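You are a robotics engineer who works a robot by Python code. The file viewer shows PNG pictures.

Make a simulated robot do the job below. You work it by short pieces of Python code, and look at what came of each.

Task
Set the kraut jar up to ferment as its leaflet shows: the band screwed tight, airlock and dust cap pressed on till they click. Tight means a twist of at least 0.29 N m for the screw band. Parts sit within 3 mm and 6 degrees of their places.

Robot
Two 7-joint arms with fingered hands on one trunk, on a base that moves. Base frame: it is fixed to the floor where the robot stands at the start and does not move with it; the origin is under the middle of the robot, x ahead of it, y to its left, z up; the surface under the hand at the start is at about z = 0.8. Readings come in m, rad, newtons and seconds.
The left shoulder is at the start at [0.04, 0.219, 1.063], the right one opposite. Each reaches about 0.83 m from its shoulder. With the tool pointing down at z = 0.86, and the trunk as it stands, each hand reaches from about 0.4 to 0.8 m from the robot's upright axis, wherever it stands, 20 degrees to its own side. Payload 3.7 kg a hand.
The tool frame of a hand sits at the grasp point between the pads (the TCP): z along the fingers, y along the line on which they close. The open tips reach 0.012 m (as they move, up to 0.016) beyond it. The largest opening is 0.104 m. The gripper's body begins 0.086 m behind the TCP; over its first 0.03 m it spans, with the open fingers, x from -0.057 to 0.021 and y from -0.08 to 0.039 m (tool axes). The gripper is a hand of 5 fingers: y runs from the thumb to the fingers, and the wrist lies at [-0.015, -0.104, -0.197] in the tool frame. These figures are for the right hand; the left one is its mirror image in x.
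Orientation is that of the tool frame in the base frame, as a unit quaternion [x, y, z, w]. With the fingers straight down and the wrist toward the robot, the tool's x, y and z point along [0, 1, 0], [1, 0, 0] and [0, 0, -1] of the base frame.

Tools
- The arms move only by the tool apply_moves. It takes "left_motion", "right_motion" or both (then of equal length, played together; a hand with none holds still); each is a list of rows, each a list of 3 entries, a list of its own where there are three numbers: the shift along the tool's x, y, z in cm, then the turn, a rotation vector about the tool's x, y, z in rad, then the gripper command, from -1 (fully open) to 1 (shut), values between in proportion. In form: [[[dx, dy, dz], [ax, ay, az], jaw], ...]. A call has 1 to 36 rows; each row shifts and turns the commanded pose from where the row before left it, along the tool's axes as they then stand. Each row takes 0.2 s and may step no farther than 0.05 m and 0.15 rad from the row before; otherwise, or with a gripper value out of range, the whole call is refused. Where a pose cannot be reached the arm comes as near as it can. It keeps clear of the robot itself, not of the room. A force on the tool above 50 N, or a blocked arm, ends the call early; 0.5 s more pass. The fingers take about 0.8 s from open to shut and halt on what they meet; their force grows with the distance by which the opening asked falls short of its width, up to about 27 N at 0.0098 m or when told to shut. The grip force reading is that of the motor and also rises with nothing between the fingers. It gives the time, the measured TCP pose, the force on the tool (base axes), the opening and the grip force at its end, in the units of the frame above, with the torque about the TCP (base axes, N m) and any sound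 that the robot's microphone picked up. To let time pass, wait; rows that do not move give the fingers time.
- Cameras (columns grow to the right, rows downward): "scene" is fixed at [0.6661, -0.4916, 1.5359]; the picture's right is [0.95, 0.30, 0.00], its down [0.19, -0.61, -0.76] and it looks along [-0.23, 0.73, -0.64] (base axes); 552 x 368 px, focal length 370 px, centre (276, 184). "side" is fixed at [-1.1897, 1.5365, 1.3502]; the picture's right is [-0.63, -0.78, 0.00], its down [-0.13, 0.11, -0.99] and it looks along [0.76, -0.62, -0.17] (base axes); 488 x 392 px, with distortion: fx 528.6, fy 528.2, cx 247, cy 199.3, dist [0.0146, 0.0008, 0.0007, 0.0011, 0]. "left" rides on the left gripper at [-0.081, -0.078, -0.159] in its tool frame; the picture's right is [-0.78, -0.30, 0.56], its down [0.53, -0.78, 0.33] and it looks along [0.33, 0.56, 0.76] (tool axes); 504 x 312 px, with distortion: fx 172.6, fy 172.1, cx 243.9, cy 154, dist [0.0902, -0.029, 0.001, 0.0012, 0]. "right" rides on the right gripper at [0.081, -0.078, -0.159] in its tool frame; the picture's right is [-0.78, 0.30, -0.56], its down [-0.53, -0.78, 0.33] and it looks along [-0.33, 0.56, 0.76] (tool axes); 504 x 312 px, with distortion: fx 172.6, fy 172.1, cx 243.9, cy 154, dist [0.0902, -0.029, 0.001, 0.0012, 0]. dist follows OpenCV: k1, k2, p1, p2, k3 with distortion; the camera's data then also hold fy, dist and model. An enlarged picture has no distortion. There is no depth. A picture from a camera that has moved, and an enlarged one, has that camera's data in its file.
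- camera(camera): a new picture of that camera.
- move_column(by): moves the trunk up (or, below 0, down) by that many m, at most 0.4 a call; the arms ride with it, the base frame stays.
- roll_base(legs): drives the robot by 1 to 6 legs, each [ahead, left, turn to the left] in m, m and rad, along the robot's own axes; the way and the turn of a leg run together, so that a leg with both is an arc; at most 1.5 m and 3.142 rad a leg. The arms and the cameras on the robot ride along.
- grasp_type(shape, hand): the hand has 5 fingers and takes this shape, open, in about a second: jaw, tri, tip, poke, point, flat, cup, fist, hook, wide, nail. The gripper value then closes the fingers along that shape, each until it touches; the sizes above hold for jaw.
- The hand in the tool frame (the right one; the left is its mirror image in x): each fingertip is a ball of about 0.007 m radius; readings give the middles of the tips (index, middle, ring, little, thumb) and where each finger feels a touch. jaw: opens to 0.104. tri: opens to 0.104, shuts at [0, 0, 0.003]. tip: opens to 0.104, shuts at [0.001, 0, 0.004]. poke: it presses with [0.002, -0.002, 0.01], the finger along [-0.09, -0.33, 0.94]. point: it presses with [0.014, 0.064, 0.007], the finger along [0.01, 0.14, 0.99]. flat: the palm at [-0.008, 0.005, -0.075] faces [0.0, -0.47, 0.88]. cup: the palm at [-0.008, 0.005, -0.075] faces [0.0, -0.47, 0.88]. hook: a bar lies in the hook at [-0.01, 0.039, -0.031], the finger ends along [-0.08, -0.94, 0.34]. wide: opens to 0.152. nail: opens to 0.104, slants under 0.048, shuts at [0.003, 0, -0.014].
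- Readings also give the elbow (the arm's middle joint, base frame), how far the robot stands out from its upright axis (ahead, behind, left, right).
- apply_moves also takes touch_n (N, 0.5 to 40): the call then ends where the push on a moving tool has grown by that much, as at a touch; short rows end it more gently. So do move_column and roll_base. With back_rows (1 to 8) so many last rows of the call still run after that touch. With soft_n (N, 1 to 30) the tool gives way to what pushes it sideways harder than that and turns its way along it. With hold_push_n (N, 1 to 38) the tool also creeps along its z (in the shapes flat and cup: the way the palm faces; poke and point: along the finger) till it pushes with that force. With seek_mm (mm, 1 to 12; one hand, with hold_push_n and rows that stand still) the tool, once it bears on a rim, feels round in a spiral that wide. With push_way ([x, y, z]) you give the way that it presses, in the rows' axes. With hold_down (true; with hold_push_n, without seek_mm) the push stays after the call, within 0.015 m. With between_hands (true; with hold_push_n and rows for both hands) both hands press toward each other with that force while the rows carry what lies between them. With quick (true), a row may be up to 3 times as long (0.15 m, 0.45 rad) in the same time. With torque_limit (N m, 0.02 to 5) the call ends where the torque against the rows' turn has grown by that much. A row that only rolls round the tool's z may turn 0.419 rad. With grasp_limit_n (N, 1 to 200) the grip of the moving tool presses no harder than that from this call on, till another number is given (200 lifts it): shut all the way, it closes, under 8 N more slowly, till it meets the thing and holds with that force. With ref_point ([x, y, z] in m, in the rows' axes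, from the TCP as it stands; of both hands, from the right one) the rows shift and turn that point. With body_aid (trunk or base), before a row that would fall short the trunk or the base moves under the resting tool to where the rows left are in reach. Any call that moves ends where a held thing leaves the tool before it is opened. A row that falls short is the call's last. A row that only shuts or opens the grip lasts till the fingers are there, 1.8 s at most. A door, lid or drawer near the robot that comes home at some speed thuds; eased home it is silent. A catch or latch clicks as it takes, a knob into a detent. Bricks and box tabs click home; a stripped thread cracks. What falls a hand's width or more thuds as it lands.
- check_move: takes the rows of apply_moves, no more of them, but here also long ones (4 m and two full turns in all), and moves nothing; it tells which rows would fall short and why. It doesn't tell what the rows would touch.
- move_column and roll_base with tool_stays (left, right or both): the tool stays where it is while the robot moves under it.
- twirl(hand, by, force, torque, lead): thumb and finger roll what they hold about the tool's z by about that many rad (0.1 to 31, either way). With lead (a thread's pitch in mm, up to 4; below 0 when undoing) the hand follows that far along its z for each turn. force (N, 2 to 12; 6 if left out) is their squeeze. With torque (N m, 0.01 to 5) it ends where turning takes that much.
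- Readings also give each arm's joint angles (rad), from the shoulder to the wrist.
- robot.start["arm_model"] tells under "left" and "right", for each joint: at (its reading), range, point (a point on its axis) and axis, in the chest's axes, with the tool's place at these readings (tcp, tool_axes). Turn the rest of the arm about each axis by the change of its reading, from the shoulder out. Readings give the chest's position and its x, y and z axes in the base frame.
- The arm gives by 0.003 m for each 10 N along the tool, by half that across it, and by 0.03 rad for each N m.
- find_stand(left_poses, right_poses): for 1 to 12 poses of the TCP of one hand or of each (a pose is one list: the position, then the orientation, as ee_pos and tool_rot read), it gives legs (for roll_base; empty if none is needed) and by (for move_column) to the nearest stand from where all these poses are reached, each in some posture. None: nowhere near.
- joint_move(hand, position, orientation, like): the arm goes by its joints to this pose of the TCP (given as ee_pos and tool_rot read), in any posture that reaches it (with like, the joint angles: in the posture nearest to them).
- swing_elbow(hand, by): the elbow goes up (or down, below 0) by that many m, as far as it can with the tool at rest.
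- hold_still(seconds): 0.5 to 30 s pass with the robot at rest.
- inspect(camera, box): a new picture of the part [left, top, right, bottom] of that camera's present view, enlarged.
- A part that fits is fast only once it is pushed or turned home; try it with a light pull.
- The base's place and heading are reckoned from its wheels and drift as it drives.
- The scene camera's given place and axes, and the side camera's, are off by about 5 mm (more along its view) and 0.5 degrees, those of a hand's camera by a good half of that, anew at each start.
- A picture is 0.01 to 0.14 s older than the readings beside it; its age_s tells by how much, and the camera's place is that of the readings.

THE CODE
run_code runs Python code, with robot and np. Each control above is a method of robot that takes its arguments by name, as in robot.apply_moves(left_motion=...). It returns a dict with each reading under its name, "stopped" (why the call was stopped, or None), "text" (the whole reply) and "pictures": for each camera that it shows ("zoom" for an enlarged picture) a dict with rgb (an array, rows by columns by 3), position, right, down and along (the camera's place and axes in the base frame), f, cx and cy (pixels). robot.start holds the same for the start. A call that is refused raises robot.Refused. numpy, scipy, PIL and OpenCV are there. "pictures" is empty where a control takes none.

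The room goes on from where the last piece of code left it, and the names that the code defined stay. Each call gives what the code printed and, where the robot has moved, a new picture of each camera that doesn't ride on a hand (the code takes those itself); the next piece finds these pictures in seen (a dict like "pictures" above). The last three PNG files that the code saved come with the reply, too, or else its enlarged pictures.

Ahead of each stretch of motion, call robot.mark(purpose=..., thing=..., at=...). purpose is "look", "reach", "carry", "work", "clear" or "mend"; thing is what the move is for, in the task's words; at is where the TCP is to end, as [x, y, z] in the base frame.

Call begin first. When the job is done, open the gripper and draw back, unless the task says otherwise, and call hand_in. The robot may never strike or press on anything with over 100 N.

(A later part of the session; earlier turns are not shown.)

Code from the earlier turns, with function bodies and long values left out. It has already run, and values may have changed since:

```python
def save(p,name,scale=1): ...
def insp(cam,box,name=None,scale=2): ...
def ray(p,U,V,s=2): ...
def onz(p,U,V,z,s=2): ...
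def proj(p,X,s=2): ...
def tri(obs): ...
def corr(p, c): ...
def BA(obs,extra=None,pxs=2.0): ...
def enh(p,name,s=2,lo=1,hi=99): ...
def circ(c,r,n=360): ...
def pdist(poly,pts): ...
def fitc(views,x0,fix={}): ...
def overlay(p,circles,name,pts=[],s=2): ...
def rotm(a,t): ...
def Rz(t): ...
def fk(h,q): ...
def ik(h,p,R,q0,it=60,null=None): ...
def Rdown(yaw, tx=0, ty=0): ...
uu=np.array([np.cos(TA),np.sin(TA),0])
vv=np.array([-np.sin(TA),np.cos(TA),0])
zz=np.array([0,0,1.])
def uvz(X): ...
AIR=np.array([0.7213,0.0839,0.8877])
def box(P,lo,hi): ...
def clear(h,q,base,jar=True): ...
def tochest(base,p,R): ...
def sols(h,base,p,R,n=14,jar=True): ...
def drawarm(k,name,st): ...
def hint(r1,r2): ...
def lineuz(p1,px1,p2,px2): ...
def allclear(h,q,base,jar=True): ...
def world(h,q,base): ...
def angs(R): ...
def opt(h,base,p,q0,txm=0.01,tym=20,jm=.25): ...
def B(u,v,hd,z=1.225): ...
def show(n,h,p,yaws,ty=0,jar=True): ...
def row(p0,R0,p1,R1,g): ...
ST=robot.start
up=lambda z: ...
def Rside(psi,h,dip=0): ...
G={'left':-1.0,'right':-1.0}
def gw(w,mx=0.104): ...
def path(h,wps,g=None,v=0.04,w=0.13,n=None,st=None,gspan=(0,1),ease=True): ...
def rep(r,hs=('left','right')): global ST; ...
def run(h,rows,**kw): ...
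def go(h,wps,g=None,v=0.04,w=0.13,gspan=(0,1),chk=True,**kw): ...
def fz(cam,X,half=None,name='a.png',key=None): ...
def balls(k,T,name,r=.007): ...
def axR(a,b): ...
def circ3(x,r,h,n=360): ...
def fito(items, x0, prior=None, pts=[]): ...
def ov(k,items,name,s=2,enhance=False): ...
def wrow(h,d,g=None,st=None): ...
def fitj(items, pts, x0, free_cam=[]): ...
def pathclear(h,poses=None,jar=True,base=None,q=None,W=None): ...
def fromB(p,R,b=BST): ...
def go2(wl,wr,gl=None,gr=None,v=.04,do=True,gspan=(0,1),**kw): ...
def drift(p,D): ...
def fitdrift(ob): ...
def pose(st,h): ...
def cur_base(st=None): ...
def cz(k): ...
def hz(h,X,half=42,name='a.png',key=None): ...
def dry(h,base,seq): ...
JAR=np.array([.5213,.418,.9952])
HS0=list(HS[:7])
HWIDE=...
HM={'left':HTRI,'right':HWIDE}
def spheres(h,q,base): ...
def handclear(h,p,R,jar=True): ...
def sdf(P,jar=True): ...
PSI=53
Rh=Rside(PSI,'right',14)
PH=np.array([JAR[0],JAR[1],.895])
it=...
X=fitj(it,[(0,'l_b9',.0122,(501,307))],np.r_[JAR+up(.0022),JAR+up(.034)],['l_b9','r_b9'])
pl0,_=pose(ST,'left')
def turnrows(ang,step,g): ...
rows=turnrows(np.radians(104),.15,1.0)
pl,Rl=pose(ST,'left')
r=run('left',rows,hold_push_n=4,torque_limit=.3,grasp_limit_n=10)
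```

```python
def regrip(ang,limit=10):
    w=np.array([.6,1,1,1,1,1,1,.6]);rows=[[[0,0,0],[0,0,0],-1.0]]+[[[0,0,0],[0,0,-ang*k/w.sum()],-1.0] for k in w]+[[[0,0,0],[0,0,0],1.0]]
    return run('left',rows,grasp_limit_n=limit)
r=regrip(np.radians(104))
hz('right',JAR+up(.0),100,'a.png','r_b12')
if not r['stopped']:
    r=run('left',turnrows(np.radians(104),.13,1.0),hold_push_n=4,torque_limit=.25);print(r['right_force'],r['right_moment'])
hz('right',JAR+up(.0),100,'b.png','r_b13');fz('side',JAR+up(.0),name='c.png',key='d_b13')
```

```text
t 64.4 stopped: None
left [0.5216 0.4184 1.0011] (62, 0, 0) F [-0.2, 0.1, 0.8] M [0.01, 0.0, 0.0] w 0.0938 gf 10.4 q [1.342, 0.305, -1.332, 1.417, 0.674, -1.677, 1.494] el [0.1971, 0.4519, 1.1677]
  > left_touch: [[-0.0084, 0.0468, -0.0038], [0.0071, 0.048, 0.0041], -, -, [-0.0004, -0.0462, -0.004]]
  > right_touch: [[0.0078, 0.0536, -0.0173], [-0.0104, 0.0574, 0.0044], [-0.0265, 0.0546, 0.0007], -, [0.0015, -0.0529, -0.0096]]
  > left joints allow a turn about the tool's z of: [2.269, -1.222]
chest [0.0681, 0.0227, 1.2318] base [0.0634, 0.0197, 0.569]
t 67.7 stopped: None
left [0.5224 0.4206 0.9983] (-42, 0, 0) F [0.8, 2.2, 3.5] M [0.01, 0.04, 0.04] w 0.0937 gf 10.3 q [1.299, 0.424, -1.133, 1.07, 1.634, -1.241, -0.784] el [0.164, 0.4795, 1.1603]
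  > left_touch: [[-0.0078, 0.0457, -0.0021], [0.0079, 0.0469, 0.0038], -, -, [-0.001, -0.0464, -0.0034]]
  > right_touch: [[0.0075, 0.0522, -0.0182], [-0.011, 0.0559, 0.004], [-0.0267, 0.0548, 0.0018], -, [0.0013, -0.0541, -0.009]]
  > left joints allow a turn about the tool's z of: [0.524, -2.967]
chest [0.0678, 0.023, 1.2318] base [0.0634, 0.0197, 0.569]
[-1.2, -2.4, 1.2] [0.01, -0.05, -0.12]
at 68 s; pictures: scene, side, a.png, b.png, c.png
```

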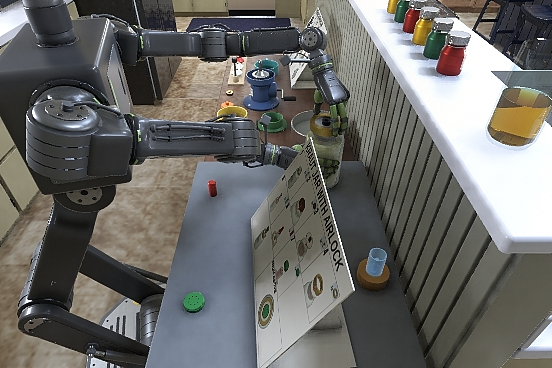

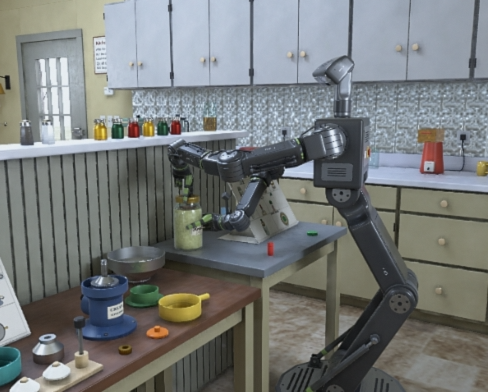

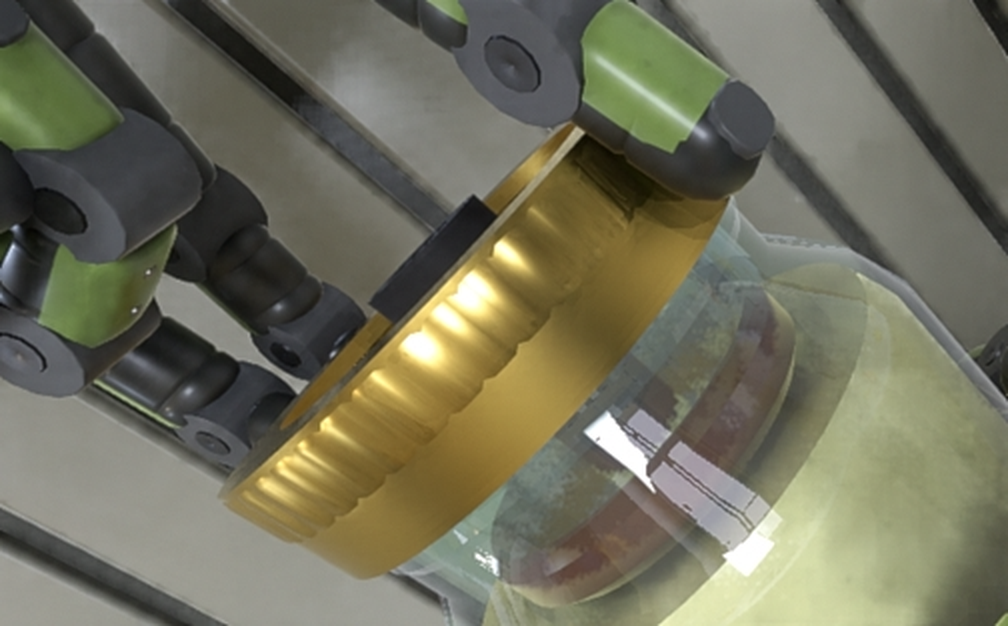

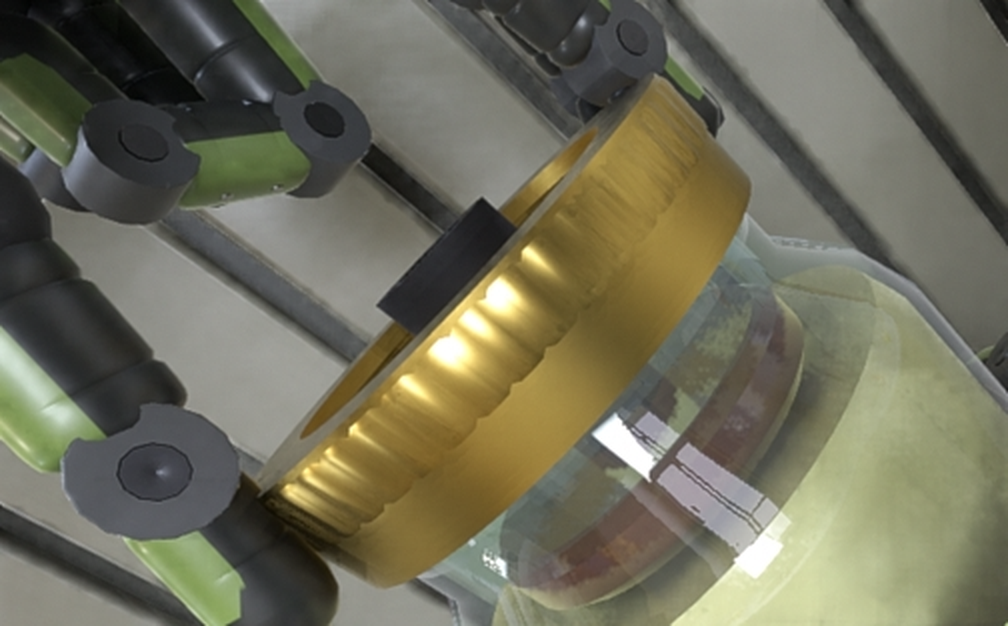

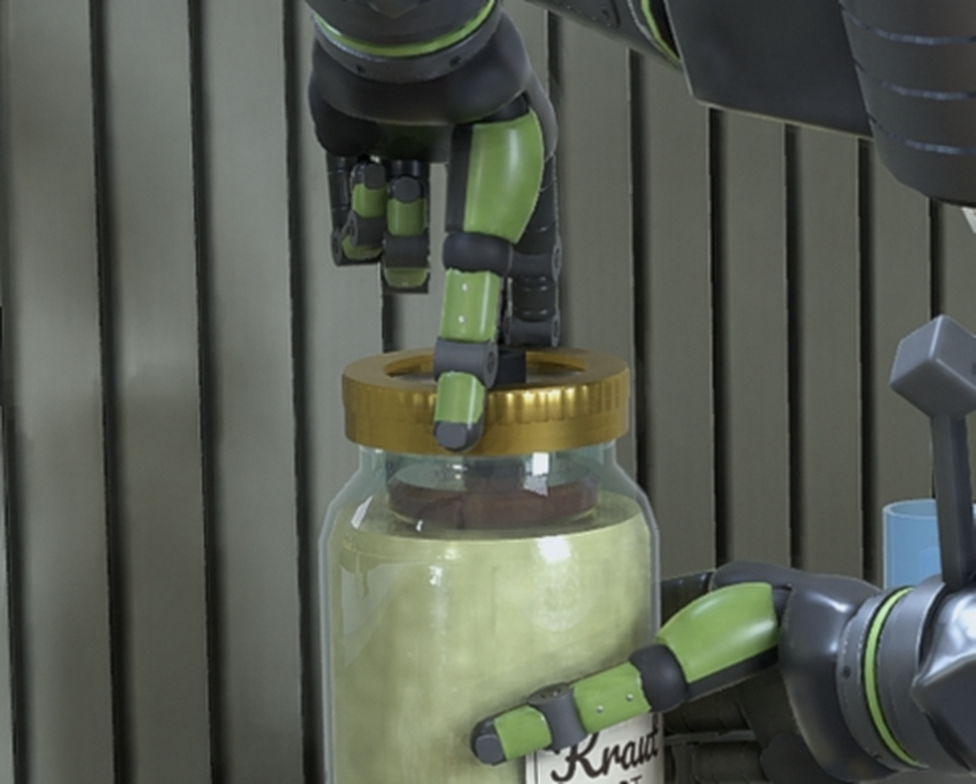

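```python
def regrip(ang,limit=10,lift=.002):
    w=np.array([.6,1,1,1,1,1,1,.6]);rows=[[[0,0,0],[0,0,0],-1.0]]
    n=1 if lift else 0
    if lift: rows+=[[[0,0,-lift*100],[0,0,-.12],-1.0]];ang-=.12;w=w[1:]
    rows+=[[[0,0,0],[0,0,-ang*k/w.sum()],-1.0] for k in w]+[[[0,0,0],[0,0,0],1.0]]
    return run('left',rows,grasp_limit_n=limit)
r=regrip(np.radians(104),12)
if not r['stopped']:
    r=run('left',turnrows(np.radians(104),.08,1.0),hold_push_n=4,torque_limit=.28);print(r['right_force'],r['right_moment'])
hz('right',JAR+up(.0),100,'b.png','r_b14');fz('side',JAR+up(.0),name='c.png',key='d_b14')
```

```text
t 72.8 stopped: None
left [0.522  0.418  0.9978] (62, 0, 0) F [0.8, 0.9, 0.4] M [0.01, 0.0, 0.01] w 0.0911 gf 12.1 q [1.319, 0.302, -1.304, 1.419, 0.644, -1.689, 1.484] el [0.1956, 0.4548, 1.1617]
  > left_touch: [[-0.0084, 0.0475, -0.0043], [0.0071, 0.0474, 0.0035], -, -, [-0.0006, -0.0451, -0.0031]]
  > right_touch: [[0.0074, 0.0518, -0.0178], [-0.0099, 0.0563, 0.0047], [-0.0266, 0.0545, 0.0015], -, [0.001, -0.0537, -0.0087]]
  > left joints allow a turn about the tool's z of: [2.269, -1.222]
chest [0.0694, 0.0222, 1.233] base [0.0634, 0.0197, 0.569]
t 77.8 stopped: None
left [0.5239 0.4207 0.9985] (-42, -1, 0) F [1.4, 3.7, 3.5] M [-0.14, -0.17, 0.06] w 0.0912 gf 12.0 q [1.281, 0.419, -1.105, 1.068, 1.618, -1.246, -0.791] el [0.1637, 0.4759, 1.1557]
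  > left_touch: [[-0.0081, 0.0463, -0.0044], [0.0074, 0.0476, 0.0039], -, -, [-0.0001, -0.0466, -0.0024]]
  > right_touch: [[0.0084, 0.0517, -0.0179], [-0.0114, 0.056, 0.0049], [-0.0273, 0.054, 0.0024], -, [0.0006, -0.0544, -0.0095]]
  > left joints allow a turn about the tool's z of: [0.524, -2.967]
chest [0.0692, 0.0227, 1.233] base [0.0634, 0.0197, 0.569]
[-0.3, -3.3, 1.1] [-0.03, -0.11, -0.17]
at 78 s; pictures: scene, side, b.png, c.png
```

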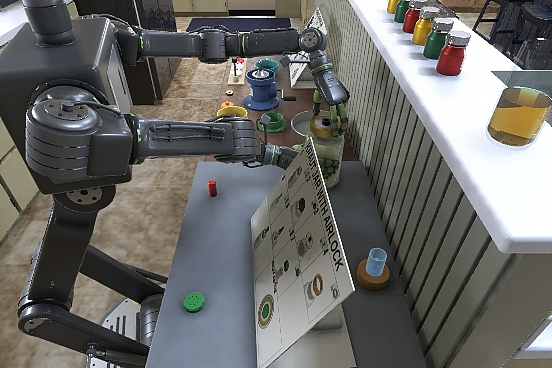

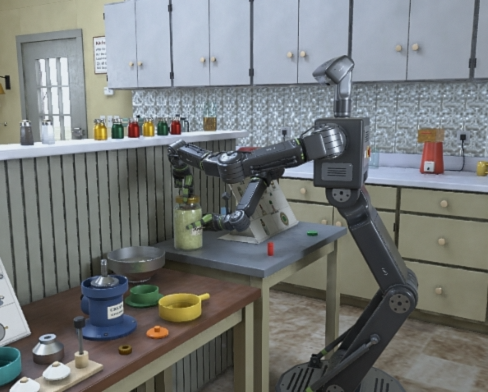

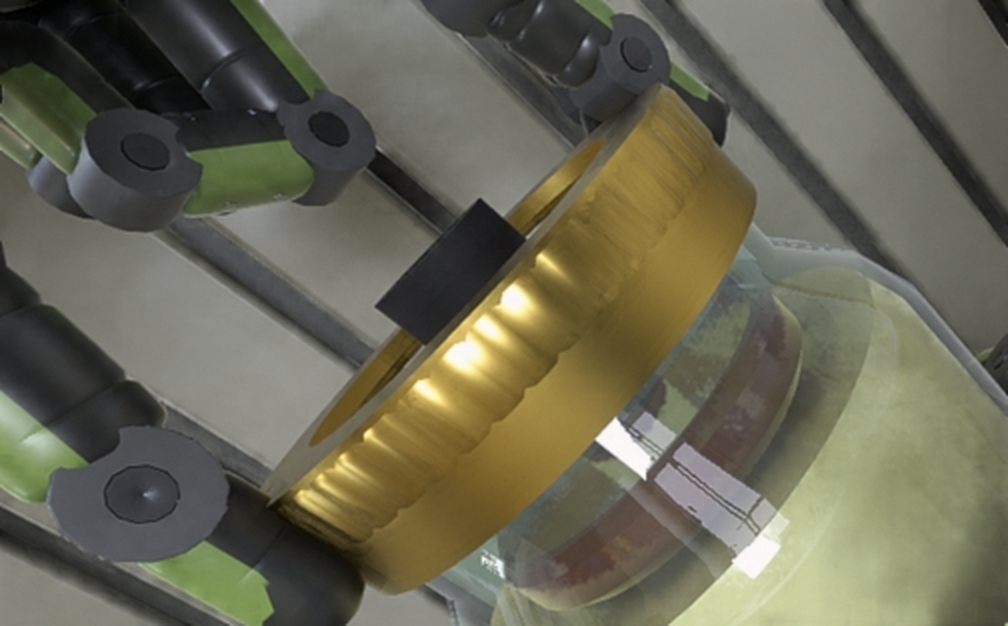

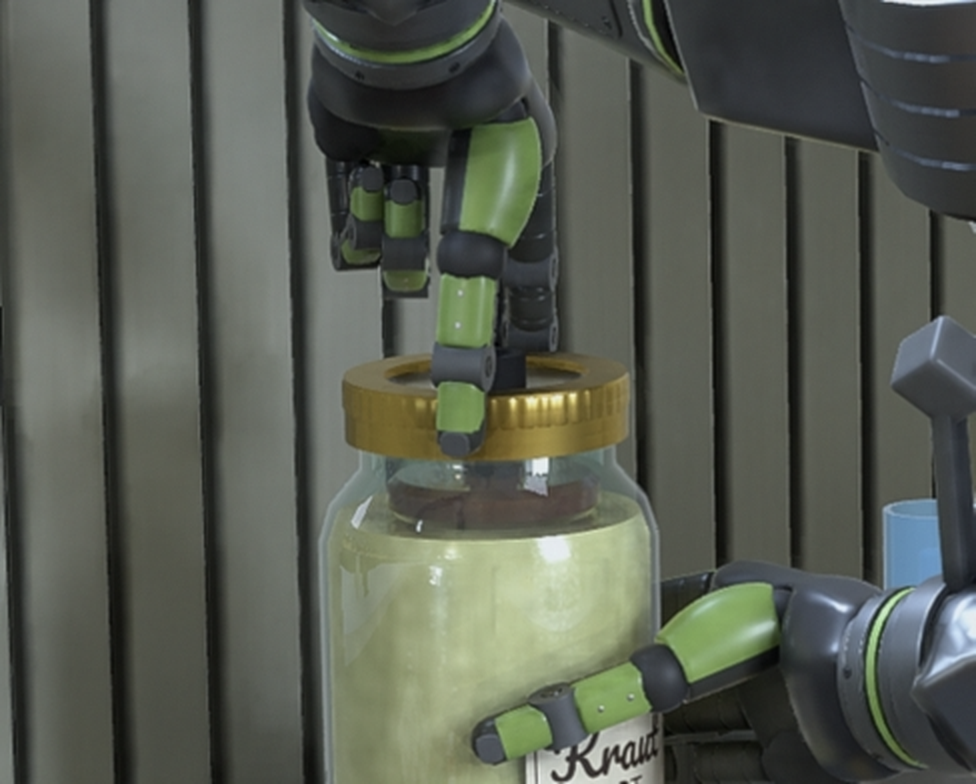

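```python
def regrip(ang,limit=10,shift=(0,0,.002)):
    w=np.array([1,1,1,1,1,1,.6]);rows=[[[0,0,0],[0,0,0],-1.0]]
    r0=wrow('left',shift,-1.0);r0[1]=[0,0,-.12];rows+=[r0];ang-=.12
    rows+=[[[0,0,0],[0,0,-ang*k/w.sum()],-1.0] for k in w]+[[[0,0,0],[0,0,0],1.0]]
    return run('left',rows,grasp_limit_n=limit)
r=regrip(np.radians(104),12,(.0003,.0008,.002))
if not r['stopped']:
    r=run('left',turnrows(np.radians(104),.08,1.0),hold_push_n=4,torque_limit=.28);print(r['right_force'],r['right_moment'])
hz('right',JAR+up(.0),100,'b.png','r_b15');fz('side',JAR+up(.0),name='c.png',key='d_b15')
```

```text
t 86.5 stopped: None
left [0.5233 0.4188 0.9976] (62, 0, 0) F [-1.0, -1.5, 0.6] M [0.0, 0.0, 0.05] w 0.0889 gf 12.4 q [1.283, 0.293, -1.257, 1.415, 0.599, -1.7, 1.452] el [0.1934, 0.4453, 1.15]
  > left_touch: [[-0.0071, 0.0481, -0.0035], [0.0086, 0.0476, 0.0044], -, -, [0.0001, -0.0454, -0.0016]]
  > right_touch: [[0.0079, 0.0518, -0.0187], [-0.0108, 0.0556, 0.0047], [-0.0261, 0.0543, 0.0017], -, [0.0013, -0.0537, -0.0093]]
  > left joints allow a turn about the tool's z of: [2.269, -1.222]
chest [0.0692, 0.0217, 1.2332] base [0.0634, 0.0196, 0.569]
t 91.7 stopped: None
left [0.5222 0.4219 0.9951] (-42, 0, 0) F [-0.5, 2.4, 3.0] M [-0.12, -0.15, 0.05] w 0.0903 gf 12.0 q [1.265, 0.408, -1.07, 1.059, 1.585, -1.267, -0.792] el [0.1673, 0.4727, 1.1533]
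  > left_touch: [[-0.0073, 0.0467, -0.0049], [0.0088, 0.0468, 0.0043], -, -, [0.0004, -0.0461, -0.0022]]
  > right_touch: [[0.0083, 0.0524, -0.0167], [-0.0104, 0.0561, 0.0042], [-0.0265, 0.0546, 0.0023], -, [0.0011, -0.054, -0.0092]]
  > left joints allow a turn about the tool's z of: [0.524, -2.967]
chest [0.0683, 0.0237, 1.2327] base [0.0634, 0.0197, 0.569]
[-0.4, -0.2, 0.9] [-0.03, -0.05, -0.08]
at 92 s; pictures: scene, side, b.png, c.png
```

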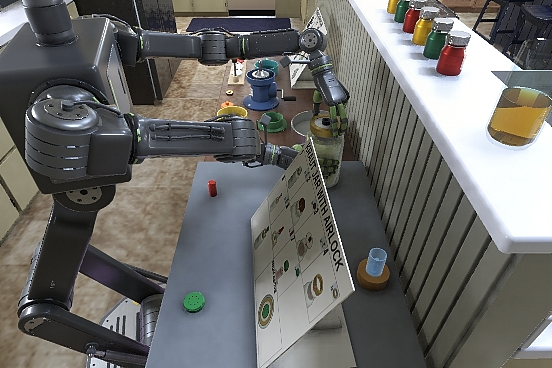

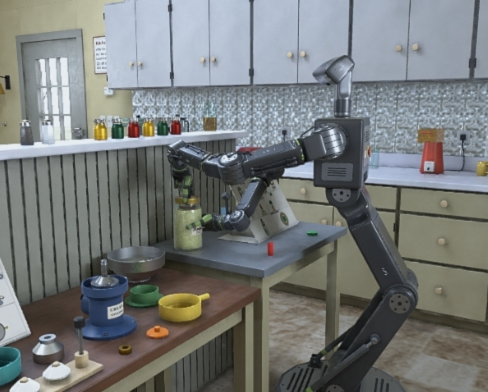

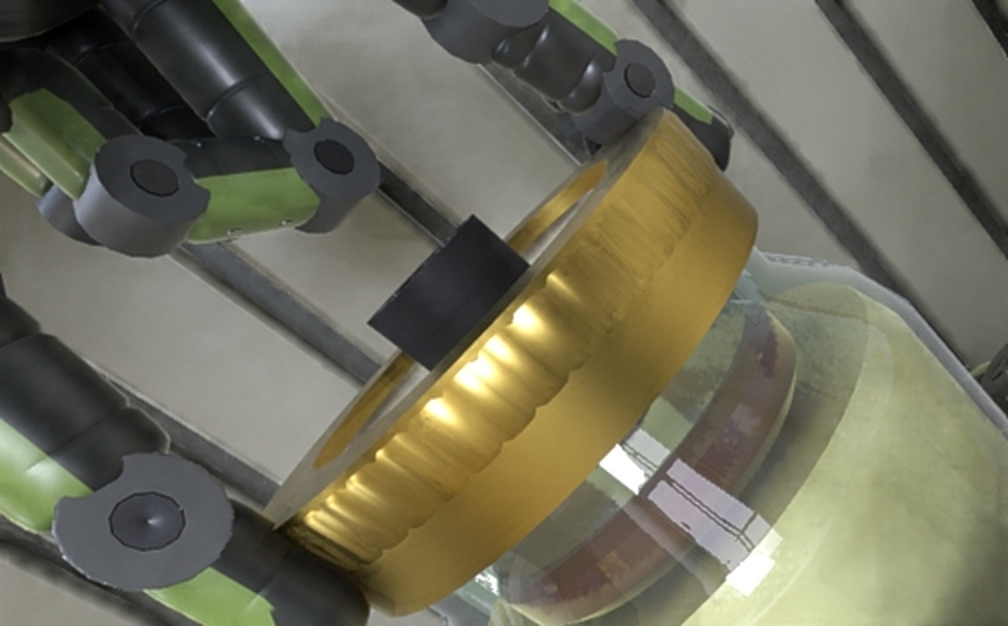

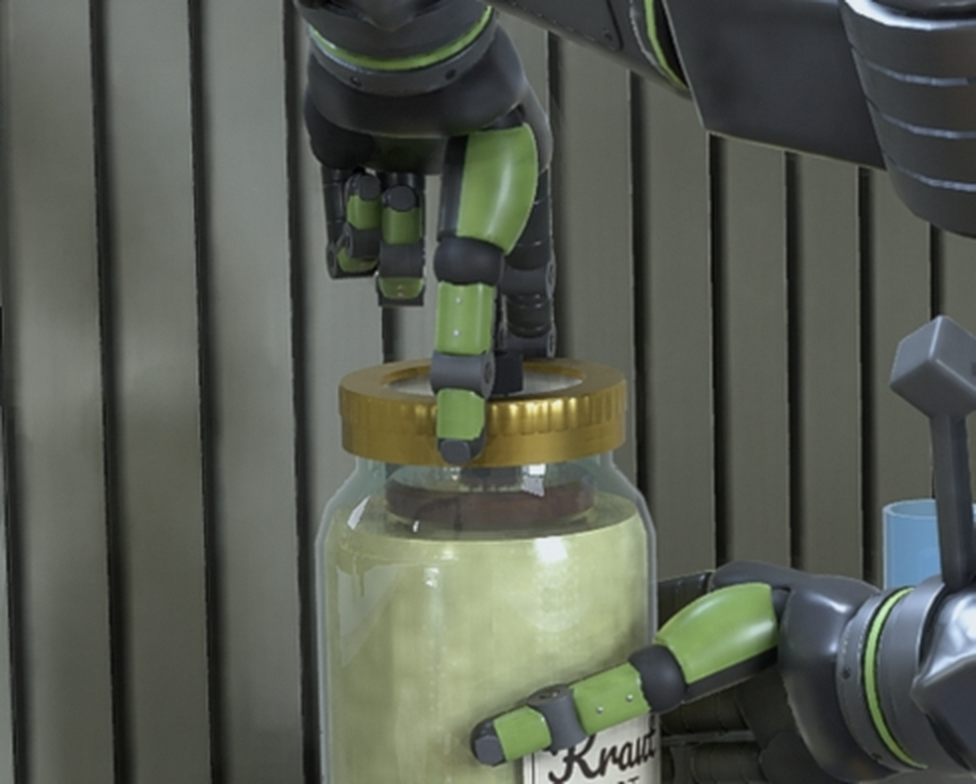

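```python
r=regrip(np.radians(96),15,(0,0,.003))
if not r['stopped']:
    r=run('left',turnrows(np.radians(96),.05,1.0),hold_push_n=4,torque_limit=.33);print(r['right_force'],r['right_moment'])
hz('right',JAR+up(.0),100,'b.png','r_b16');fz('side',JAR+up(.0),name='c.png',key='d_b16')
```

```text
t 95.4 stopped: None
left [0.5214 0.4192 0.9961] (54, 0, 0) F [0.7, 0.5, 1.0] M [0.03, -0.01, -0.02] w 0.0954 gf 15.2 q [1.246, 0.328, -1.208, 1.457, 0.592, -1.634, 1.312] el [0.182, 0.4545, 1.1429]
  > left_touch: [[-0.0077, 0.0494, -0.0045], [0.0089, 0.0482, 0.0038], -, -, [-0.0009, -0.0443, -0.0063]]
  > right_touch: [[0.0081, 0.0528, -0.0178], [-0.01, 0.056, 0.0054], [-0.0268, 0.0542, 0.002], -, [0.001, -0.0542, -0.0093]]
  > left joints allow a turn about the tool's z of: [2.269, -1.222]
chest [0.0674, 0.0217, 1.2334] base [0.0634, 0.0197, 0.569]
t 99.8 stopped: stopped in row 19 (left hand): the torque grew by the amount asked; the commanded pose is now the measured one
left [0.5212 0.4206 0.9953] (4, 0, 0) F [0.0, -0.4, 0.7] M [0.05, 0.03, 0.34] w 0.0927 gf 15.2 q [1.216, 0.513, -1.148, 1.471, 0.997, -1.159, 0.382] el [0.1375, 0.4916, 1.1417]
  > left_touch: [[-0.0058, 0.0472, -0.002], [0.0093, 0.0469, 0.0033], -, -, [-0.0012, -0.0445, -0.0048]]
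  > right_touch: [[0.008, 0.0526, -0.0166], [-0.0111, 0.0562, 0.0052], [-0.0271, 0.0539, 0.0021], -, [0.0007, -0.0537, -0.0075]]
  > left joints allow a turn about the tool's z of: [1.396, -2.094]
  > stopped in row 19 (left hand): the torque grew by the amount asked; the commanded pose is now the measured one
chest [0.0671, 0.0218, 1.2334] base [0.0634, 0.0197, 0.569]
[-1.1, 0.4, 0.4] [-0.06, -0.1, -0.04]
at 100 s; pictures: scene, side, b.png, c.png
```

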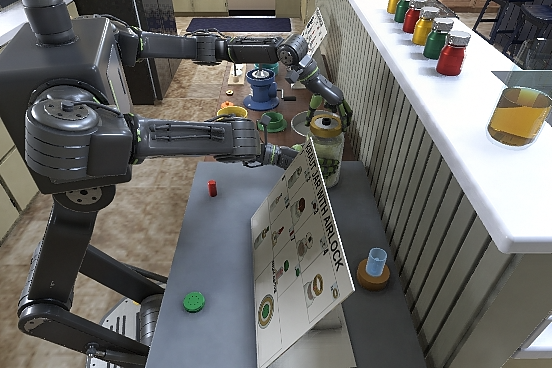

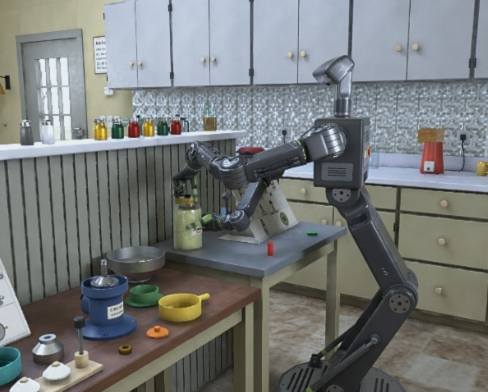

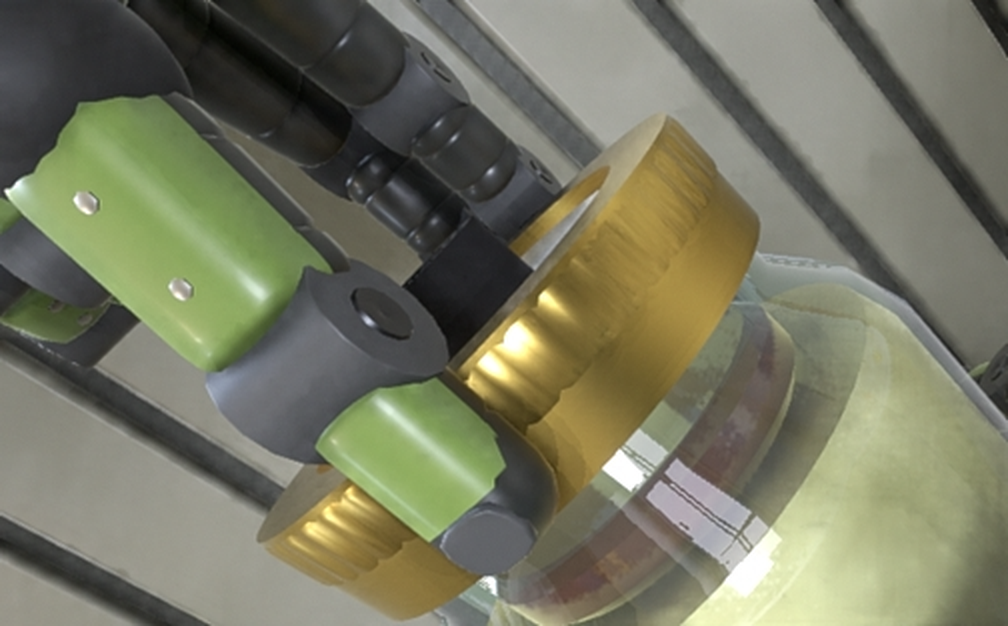

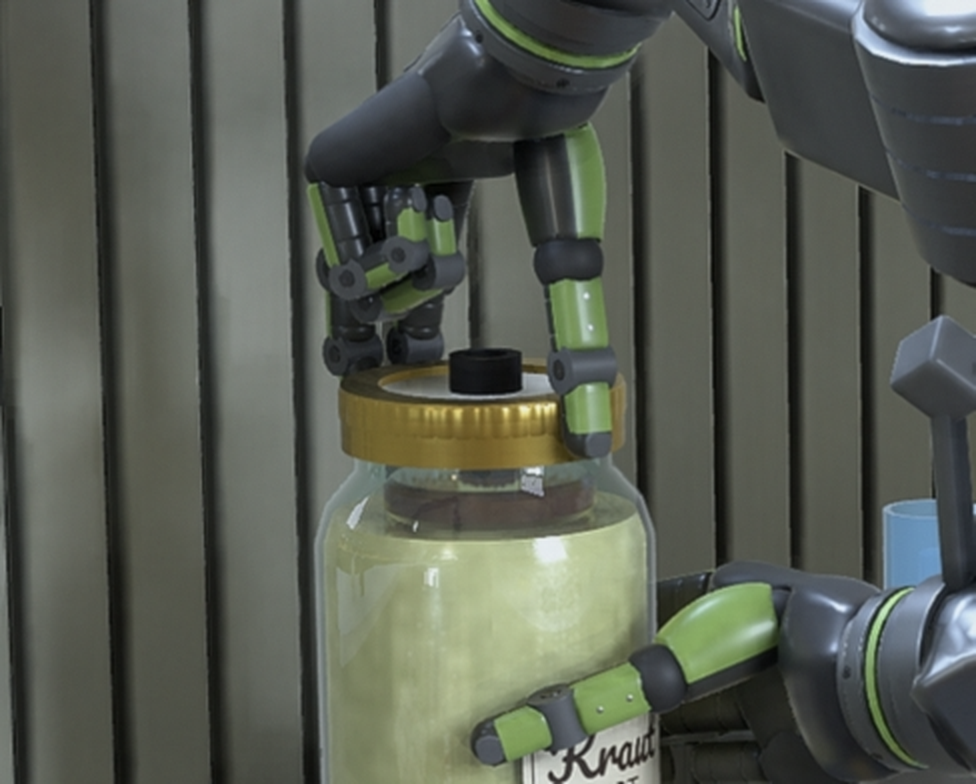

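```python
r=run('left',turnrows(.2,.02,1.0),torque_limit=.12);print(r['right_force'],r['right_moment'])
```

```text
t 100.8 stopped: stopped in row 3 (left hand): the torque grew by the amount asked; the commanded pose is now the measured one
left [0.5211 0.4205 0.9958] (4, 0, 0) F [0.4, -2.0, 1.3] M [0.03, 0.09, 0.43] w 0.0949 gf 15.1 q [1.216, 0.511, -1.145, 1.466, 1.005, -1.161, 0.367] el [0.1368, 0.4862, 1.1434]
  > left_touch: [[-0.008, 0.0479, -0.0031], [0.0077, 0.0476, 0.0051], -, -, [0.0004, -0.0449, -0.0049]]
  > right_touch: [[0.008, 0.0515, -0.0167], [-0.0098, 0.0562, 0.0049], [-0.0271, 0.0539, 0.0018], -, [0.0019, -0.0547, -0.0082]]
  > left joints allow a turn about the tool's z of: [1.222, -2.094]
  > stopped in row 3 (left hand): the torque grew by the amount asked; the commanded pose is now the measured one
chest [0.0673, 0.0215, 1.2334] base [0.0634, 0.0197, 0.569]
[-1.6, 0.0, 0.7] [0.0, -0.04, -0.05]
at 101 s; pictures: scene, side
```

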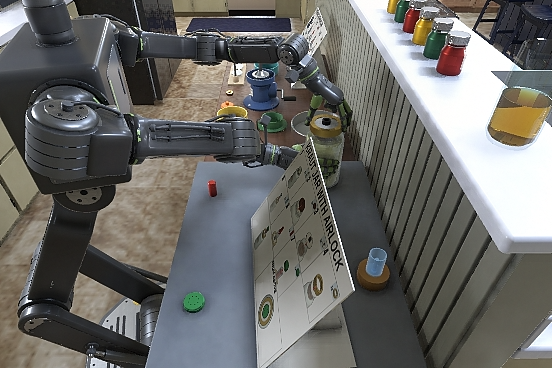

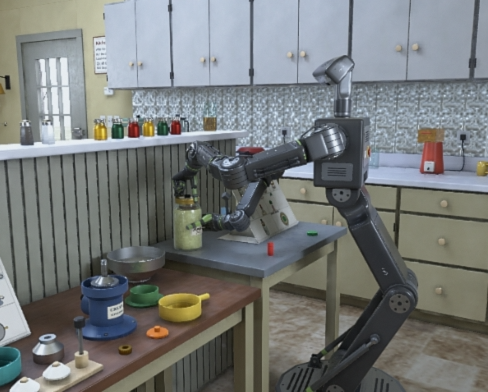

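```python
pl,Rl=pose(ST,'left');pr,Rr=pose(ST,'right')
robot.mark(purpose='clear',thing='screw band',at=[.36,.50,1.08])
L=[[[0,0,0],[0,0,0],-1.0]];r=robot.apply_moves(left_motion=L,right_motion=L);G['left']=G['right']=-1;rep(r)
print(fitc([('r_air1',[(324,247),(579,85),(440,124),(470,190)])],np.r_[AIR,.019],{2:.8877,3:.019}) if 0 else onz(cz('r_air1'),452,166,.8877))
print(tri([(cz('r_air1'),452,166),(cz('s_air'),605,200),(cz('d_air'),241,154)]))
AIR=np.array([.7211,.0844,.8877])
RA=Rdown(-30,0,-14);PA=AIR-up(.014)
wl=[(pl+up(.045),Rl),(np.array([.44,.47,1.07]),Rdown(-10)),(np.array([.36,.50,1.07]),Rdown(-25))]
wr=[(PH-.06*Rh[:,2]+up(.004),Rh),(PH-.105*Rh[:,2]+up(.025)-.012*Rh[:,1],Rside(PSI,'right',18)),(np.array([.385,.305,1.035]),Rside(PSI,'right',32)),(np.array([.44,.24,1.13]),Rside(PSI+2,'right',60)),(np.array([.55,.17,1.145]),Rdown(-32,0,5))]
go2(wl,wr,do=False)
q=pathclear('right');print([handclear('right',*pp)[0] for pp in path.poses])
```

```text
t 103.3 stopped: None
left [0.5222 0.4206 0.9941] (3, 0, 0) F [-0.2, -0.9, -0.1] M [0.01, -0.01, 0.01] w 0.0989 gf 0.2 q [1.216, 0.513, -1.143, 1.466, 1.014, -1.157, 0.353] el [0.1337, 0.4862, 1.1437]
right [0.5192 0.417  0.8947] (-36, 0, 76) F [0.1, 0.1, -0.1] M [0.0, 0.0, -0.01] w 0.1519 gf 0.1 q [1.197, -0.328, -2.292, 0.927, -2.88, 1.527, 0.534] el [0.3823, 0.0987, 1.1113]
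  > left_mean force: [0.14, -0.26, 0.11]
  > right_mean force: [-0.4, -0.18, 0.02]
  > left joints allow a turn about the tool's z of: [1.222, -2.094]
  > right joints allow a turn about the tool's z of: [2.967, -0.175]
chest [0.0675, 0.0221, 1.2334] base [0.0634, 0.0197, 0.569]
[0.7129 0.0897 0.8877]
(array([0.7207, 0.085 , 0.8865]), [np.float64(1.6), np.float64(0.4), np.float64(1.3)])
clear arm (0.029, 'fing', 'jar', 0) hand (0.029, 'fing', 'jar', 0) of 15 end q [ 1.18  0.98 -0.92  1.65  1.65 -1.32 -0.44] err 0.0001
clear arm (0.019, 'fing', 'jar', 0) hand (0.018, 'fing', 'jar', 0) of 15 end q [ 2.02  0.41 -1.79  1.75 -1.67  1.9  -0.76] err 0.0
arm-arm 0.089 every row is in reach
clear arm (0.019, 'fing', 'jar', 0) hand (0.018, 'fing', 'jar', 0) of 15 end q [ 2.02  0.41 -1.79  1.75 -1.67  1.9  -0.76] err 0.0
[0.018, 0.04, 0.053, 0.038, 0.03, 0.036, 0.046, 0.052, 0.059, 0.067, 0.069, 0.07, 0.074, 0.08, 0.083]
at 103 s; pictures: scene, side
```

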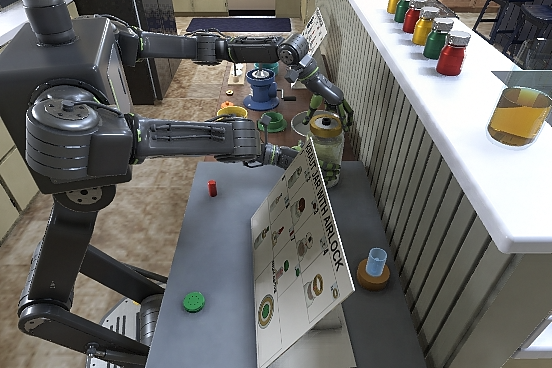

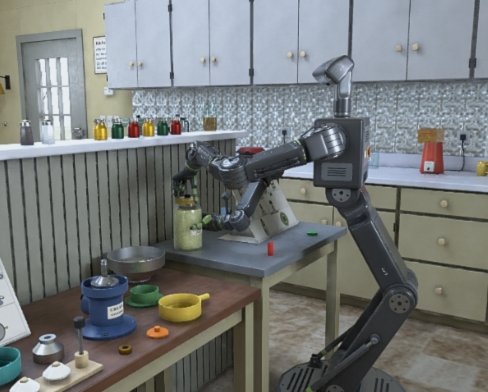

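```python
HTRIR=HS0+[(-.01,.055,-.035,.012,'fing'),(.008,.055,-.035,.012,'fing'),(-.048,.03,-.04,.011,'fing'),(0,-.045,-.05,.014,'thumb'),(0,-.037,0,.009,'thumb'),(0,.037,0,.009,'fing')]
HM['right']=HTRIR
def UV(u,v,z): return u*uu+v*vv+z*zz
def simpath(h,start,wps,q,v=.03):
    global ST
    old=globals()['pose'];globals()['pose']=lambda st,hh:start
    try: path(h,wps,v=v)
    finally: globals()['pose']=old
    b=cur_base();out=[]
    for p,R in path.poses:
        q,e=ik(h,*tochest(b,p,R),q,20);out.append((clear(h,q,b),np.round(world(h,q,b)[2][3],2)))
    for o in out: print(o)
    print(np.round(q,2));return q
print(uvz(PA),uvz(np.array([.55,.17,1.145])))
start=(np.array([.55,.17,1.145]),Rdown(-32,0,5))
wd=[(UV(.65,-.08,1.11),Rdown(-30,0,-10)),(UV(.675,-.125,1.02),RA),(UV(.708,-.141,.935),RA),(PA,RA)]
q2=simpath('right',start,wd,q)
```

```text
[ 0.7119 -0.1426  0.8737] [ 0.5756 -0.0083  1.145 ]
((0.069, 'thumb', 'leaflet'), array([ 0.51, -0.09,  1.36]))
((0.065, 'thumb', 'leaflet'), array([ 0.51, -0.1 ,  1.35]))
((0.058, 'fing', 'counter'), array([ 0.52, -0.1 ,  1.34]))
((0.046, 'palm', 'counter'), array([ 0.52, -0.1 ,  1.34]))
((0.03, 'cam', 'counter'), array([ 0.52, -0.1 ,  1.33]))
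((0.021, 'cam', 'counter'), array([ 0.53, -0.1 ,  1.31]))
((0.015, 'cam', 'counter'), array([ 0.53, -0.11,  1.3 ]))
((0.025, 'cam', 'counter'), array([ 0.53, -0.1 ,  1.29]))
((0.041, 'wrist', 'counter'), array([ 0.53, -0.1 ,  1.27]))
((0.034, 'fing', 'wall'), array([ 0.54, -0.09,  1.25]))
((0.028, 'fing', 'wall'), array([ 0.53, -0.08,  1.24]))
((0.025, 'fing', 'wall'), array([ 0.53, -0.08,  1.22]))
((0.024, 'fore', 'leaflet'), array([ 0.53, -0.07,  1.21]))
((0.017, 'fore', 'leaflet'), array([ 0.53, -0.07,  1.2 ]))
[ 1.5   0.39 -2.08  1.03 -1.95  1.45 -1.33]
at 103 s; pictures: none, as the robot has not moved
```

```python
HM['right']=HWIDE
wr[-1]=(np.array([.555,.155,1.145]),Rdown(-32,0,0))
robot.mark(purpose='reach',thing='airlock',at=PA.tolist())
r=go2(wl,wr,gr=gw(.1,.152),gspan=(0,1)) if False else go2(wl,wr)
r=robot.grasp_type(shape='tri',hand='right');rep(r,('right',));HM['right']=HTRIR;G['right']=-1
fz('scene',JAR+up(.0),name='b.png',key='s_j1');fz('side',JAR+up(.0),name='c.png',key='d_j1');hz('left',JAR+up(.01),42,'a.png','l_j1')
```

```text
clear arm (0.028, 'fing', 'jar', 0) hand (0.028, 'fing', 'jar', 0) of 16 end q [ 1.18  0.98 -0.92  1.65  1.65 -1.32 -0.44] err 0.0001
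clear arm (0.018, 'fing', 'jar', 0) hand (0.018, 'fing', 'jar', 0) of 16 end q [ 2.02  0.42 -1.8   1.72 -1.64  1.94 -0.84] err 0.0
arm-arm 0.086 every row is in reach
t 106.9 stopped: None
left [0.3592 0.4985 1.07  ] (-25, 0, 0) F [-0.1, -0.3, -0.3] M [-0.03, 0.0, 0.0] w 0.0989 gf 0.0 q [1.173, 0.984, -0.894, 1.669, 1.639, -1.328, -0.421] el [-0.0042, 0.539, 1.1717]
right [0.554  0.1538 1.1453] (-32, 0, 0) F [0.4, 0.3, 0.4] M [-0.02, 0.0, -0.03] w 0.1519 gf 0.0 q [2.18, 0.384, -1.993, 1.726, -1.513, 1.782, -0.848] el [0.4831, -0.0951, 1.3974]
  > left joints allow a turn about the tool's z of: [2.443, -3.491]
  > right joints allow a turn about the tool's z of: [4.363, -1.92]
chest [0.0672, 0.0213, 1.2339] base [0.0634, 0.0197, 0.569]
t 107.8 stopped: None
right [0.5538 0.1542 1.1451] (-32, 0, 0) F [-0.9, 0.3, 0.0] M [-0.01, 0.02, 0.03] w 0.1006 gf 0.1 q [2.18, 0.382, -1.993, 1.728, -1.515, 1.782, -0.843] el [0.4834, -0.0944, 1.4008]
chest [0.0672, 0.0214, 1.2339] base [0.0634, 0.0197, 0.569]
at 108 s; pictures: scene, side, b.png, c.png, a.png
```

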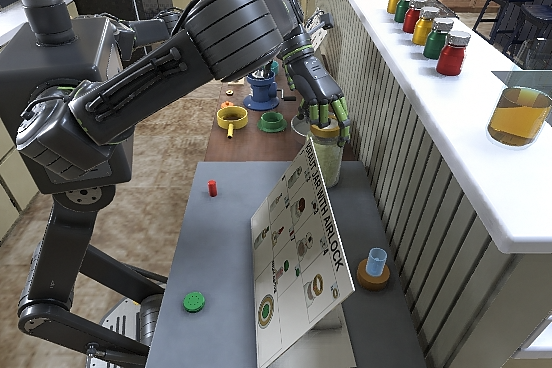

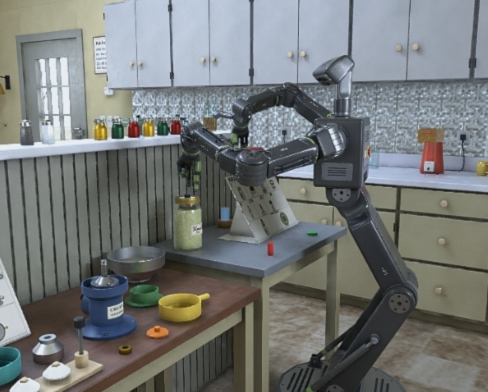

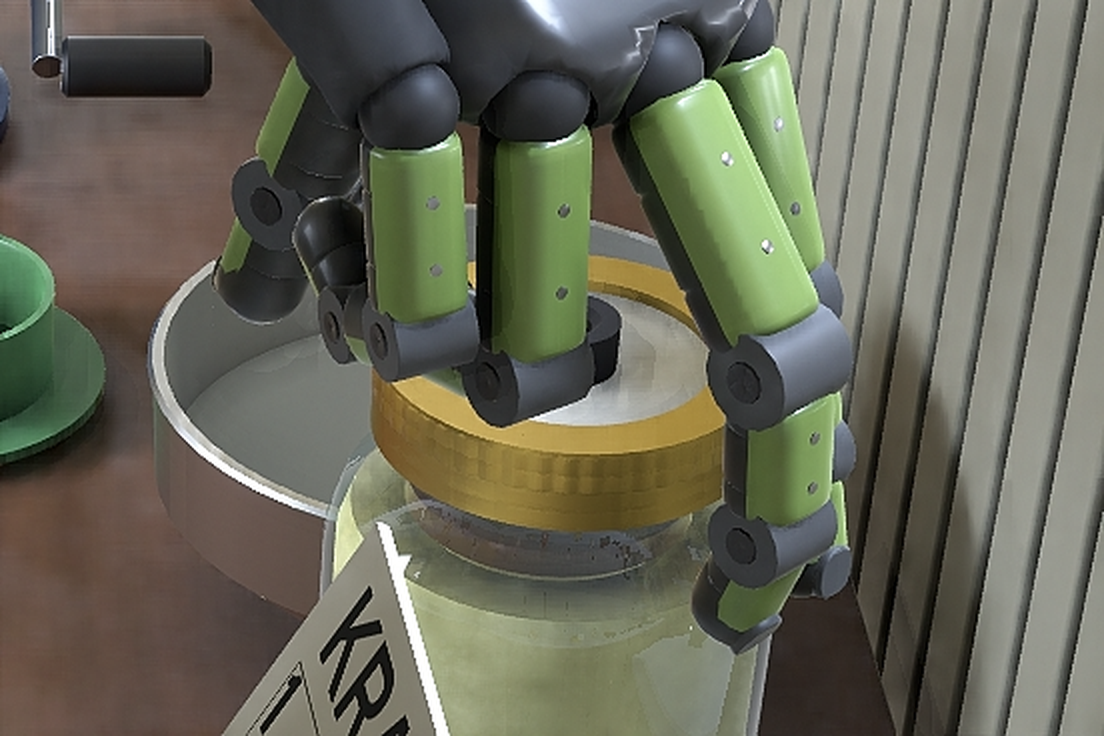

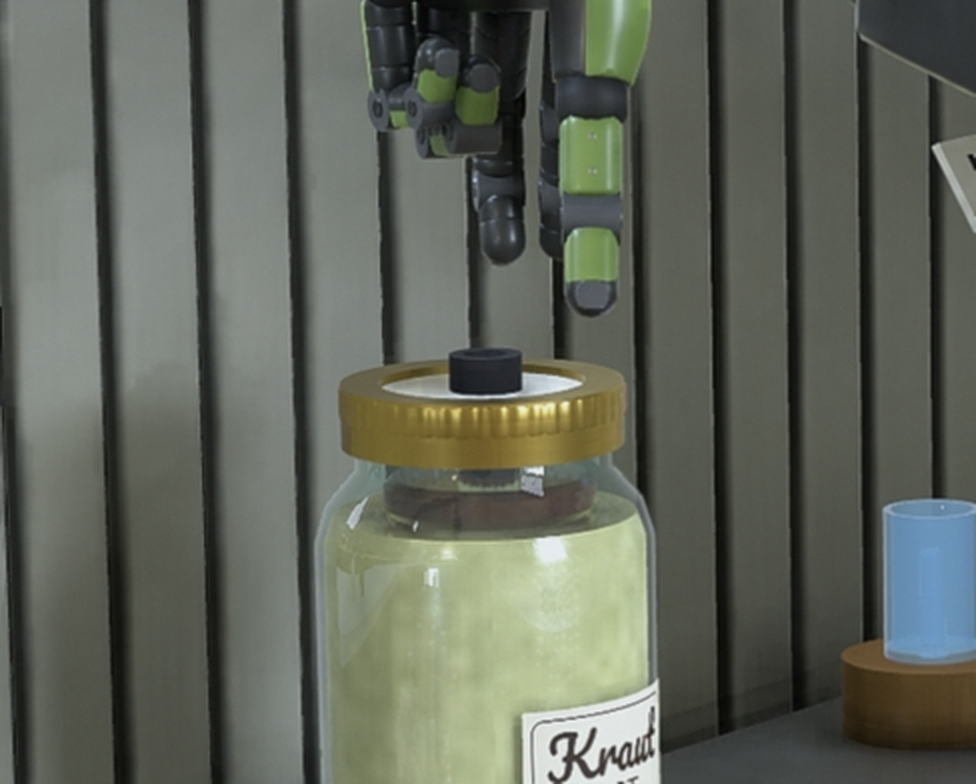

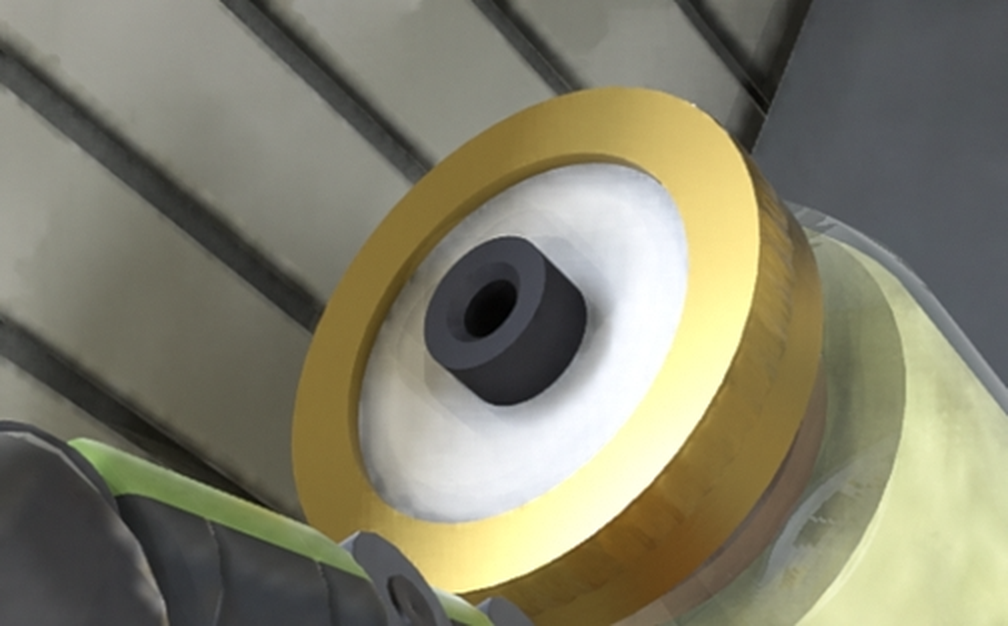

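```python
q=np.array(ST['right_joint angles']);start=pose(ST,'right')
def evalpath(x,q=q,ret=False):
    RA_=Rdown(x[0],0,x[1])
    wd=[(UV(x[2],-.08,1.11),Rdown(x[0],0,x[3])),(UV(x[4],-.125,1.02),RA_),(UV(.709,-.141,.925),RA_),(PA,RA_)]
    path('right',wd,v=.03);b=cur_base();qq=q.copy();cs=[]
    for p,R in path.poses:
        qq,e=ik('right',*tochest(b,p,R),qq,20);cs.append(clear('right',qq,b))
    return (wd,cs,qq) if ret else min(c[0] for c in cs)
for x in ([-30,-14,.645,-10,.662],[-28,-16,.645,-12,.665],[-33,-12,.645,-12,.66],[-25,-18,.645,-14,.665]):
    wd,cs,qq=evalpath(x,ret=True);print(x,[(c[0],c[1][:4]) for c in cs],np.round(qq,2))
```

```text
[-30, -14, 0.645, -10, 0.662] [(0.068, 'thum'), (0.062, 'thum'), (0.058, 'fing'), (0.046, 'cam'), (0.034, 'cam'), (0.03, 'cam'), (0.027, 'cam'), (0.036, 'cam'), (0.047, 'wris'), (0.037, 'fing'), (0.028, 'fing'), (0.025, 'fing'), (0.024, 'fing'), (0.024, 'fore')] [ 1.57  0.34 -2.26  1.02 -1.81  1.36 -1.3 ]
[-28, -16, 0.645, -12, 0.665] [(0.068, 'thum'), (0.062, 'thum'), (0.057, 'fing'), (0.045, 'palm'), (0.035, 'cam'), (0.029, 'cam'), (0.028, 'cam'), (0.038, 'cam'), (0.044, 'wris'), (0.035, 'fing'), (0.026, 'fing'), (0.023, 'fing'), (0.023, 'fing'), (0.022, 'fing')] [ 1.56  0.33 -2.26  1.   -1.81  1.37 -1.36]
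[-33, -12, 0.645, -12, 0.66] [(0.068, 'thum'), (0.063, 'thum'), (0.058, 'fing'), (0.034, 'cam'), (0.026, 'cam'), (0.024, 'cam'), (0.024, 'cam'), (0.032, 'cam'), (0.048, 'cam'), (0.038, 'cam'), (0.028, 'cam'), (0.025, 'cam'), (0.024, 'cam'), (0.024, 'cam')] [ 1.57  0.35 -2.25  1.03 -1.8   1.36 -1.24]
[-25, -18, 0.645, -14, 0.665] [(0.068, 'thum'), (0.062, 'thum'), (0.056, 'fing'), (0.043, 'palm'), (0.039, 'cam'), (0.033, 'cam'), (0.034, 'cam'), (0.045, 'cam'), (0.045, 'wris'), (0.033, 'fing'), (0.024, 'fing'), (0.021, 'fing'), (0.02, 'fing'), (0.02, 'fing')] [ 1.56  0.32 -2.26  1.   -1.82  1.37 -1.41]
at 108 s; pictures: none, as the robot has not moved
```

```python
wd,cs,qq=evalpath([-30,-14,.645,-10,.662],ret=True);RA=Rdown(-30,0,-14)
wd=wd[:2]+[(UV(.709,-.141,.922),RA)]
r=go('right',wd,g=gw(.062),v=.03)
print(clear('right',np.array(ST['right_joint angles']),cur_base()))
hz('right',AIR-up(.015),60,'a.png','r_a2');ov('r_a2',[(AIR,[(.019,0),(.019,-.0585),(.036,-.0585)])],'a.png')
fz('scene',AIR+up(.03),70,name='b.png',key='s_a2');fz('side',AIR+up(.05),70,name='c.png',key='d_a2')
```

```text
t 110.7 stopped: None
right [0.7184 0.0836 0.9219] (-30, 0, -14) F [0.9, 0.4, 1.2] M [-0.01, -0.03, 0.01] w 0.0629 gf 0.1 q [1.672, 0.401, -2.206, 1.145, -1.812, 1.449, -1.311] el [0.5268, -0.077, 1.2502]
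  > right joints allow a turn about the tool's z of: [0.698, -1.396]
chest [0.0695, 0.0219, 1.2324] base [0.0634, 0.0197, 0.569]
(0.025, 'fing', 'wall')
at 111 s; pictures: scene, side, a.png, b.png, c.png
```

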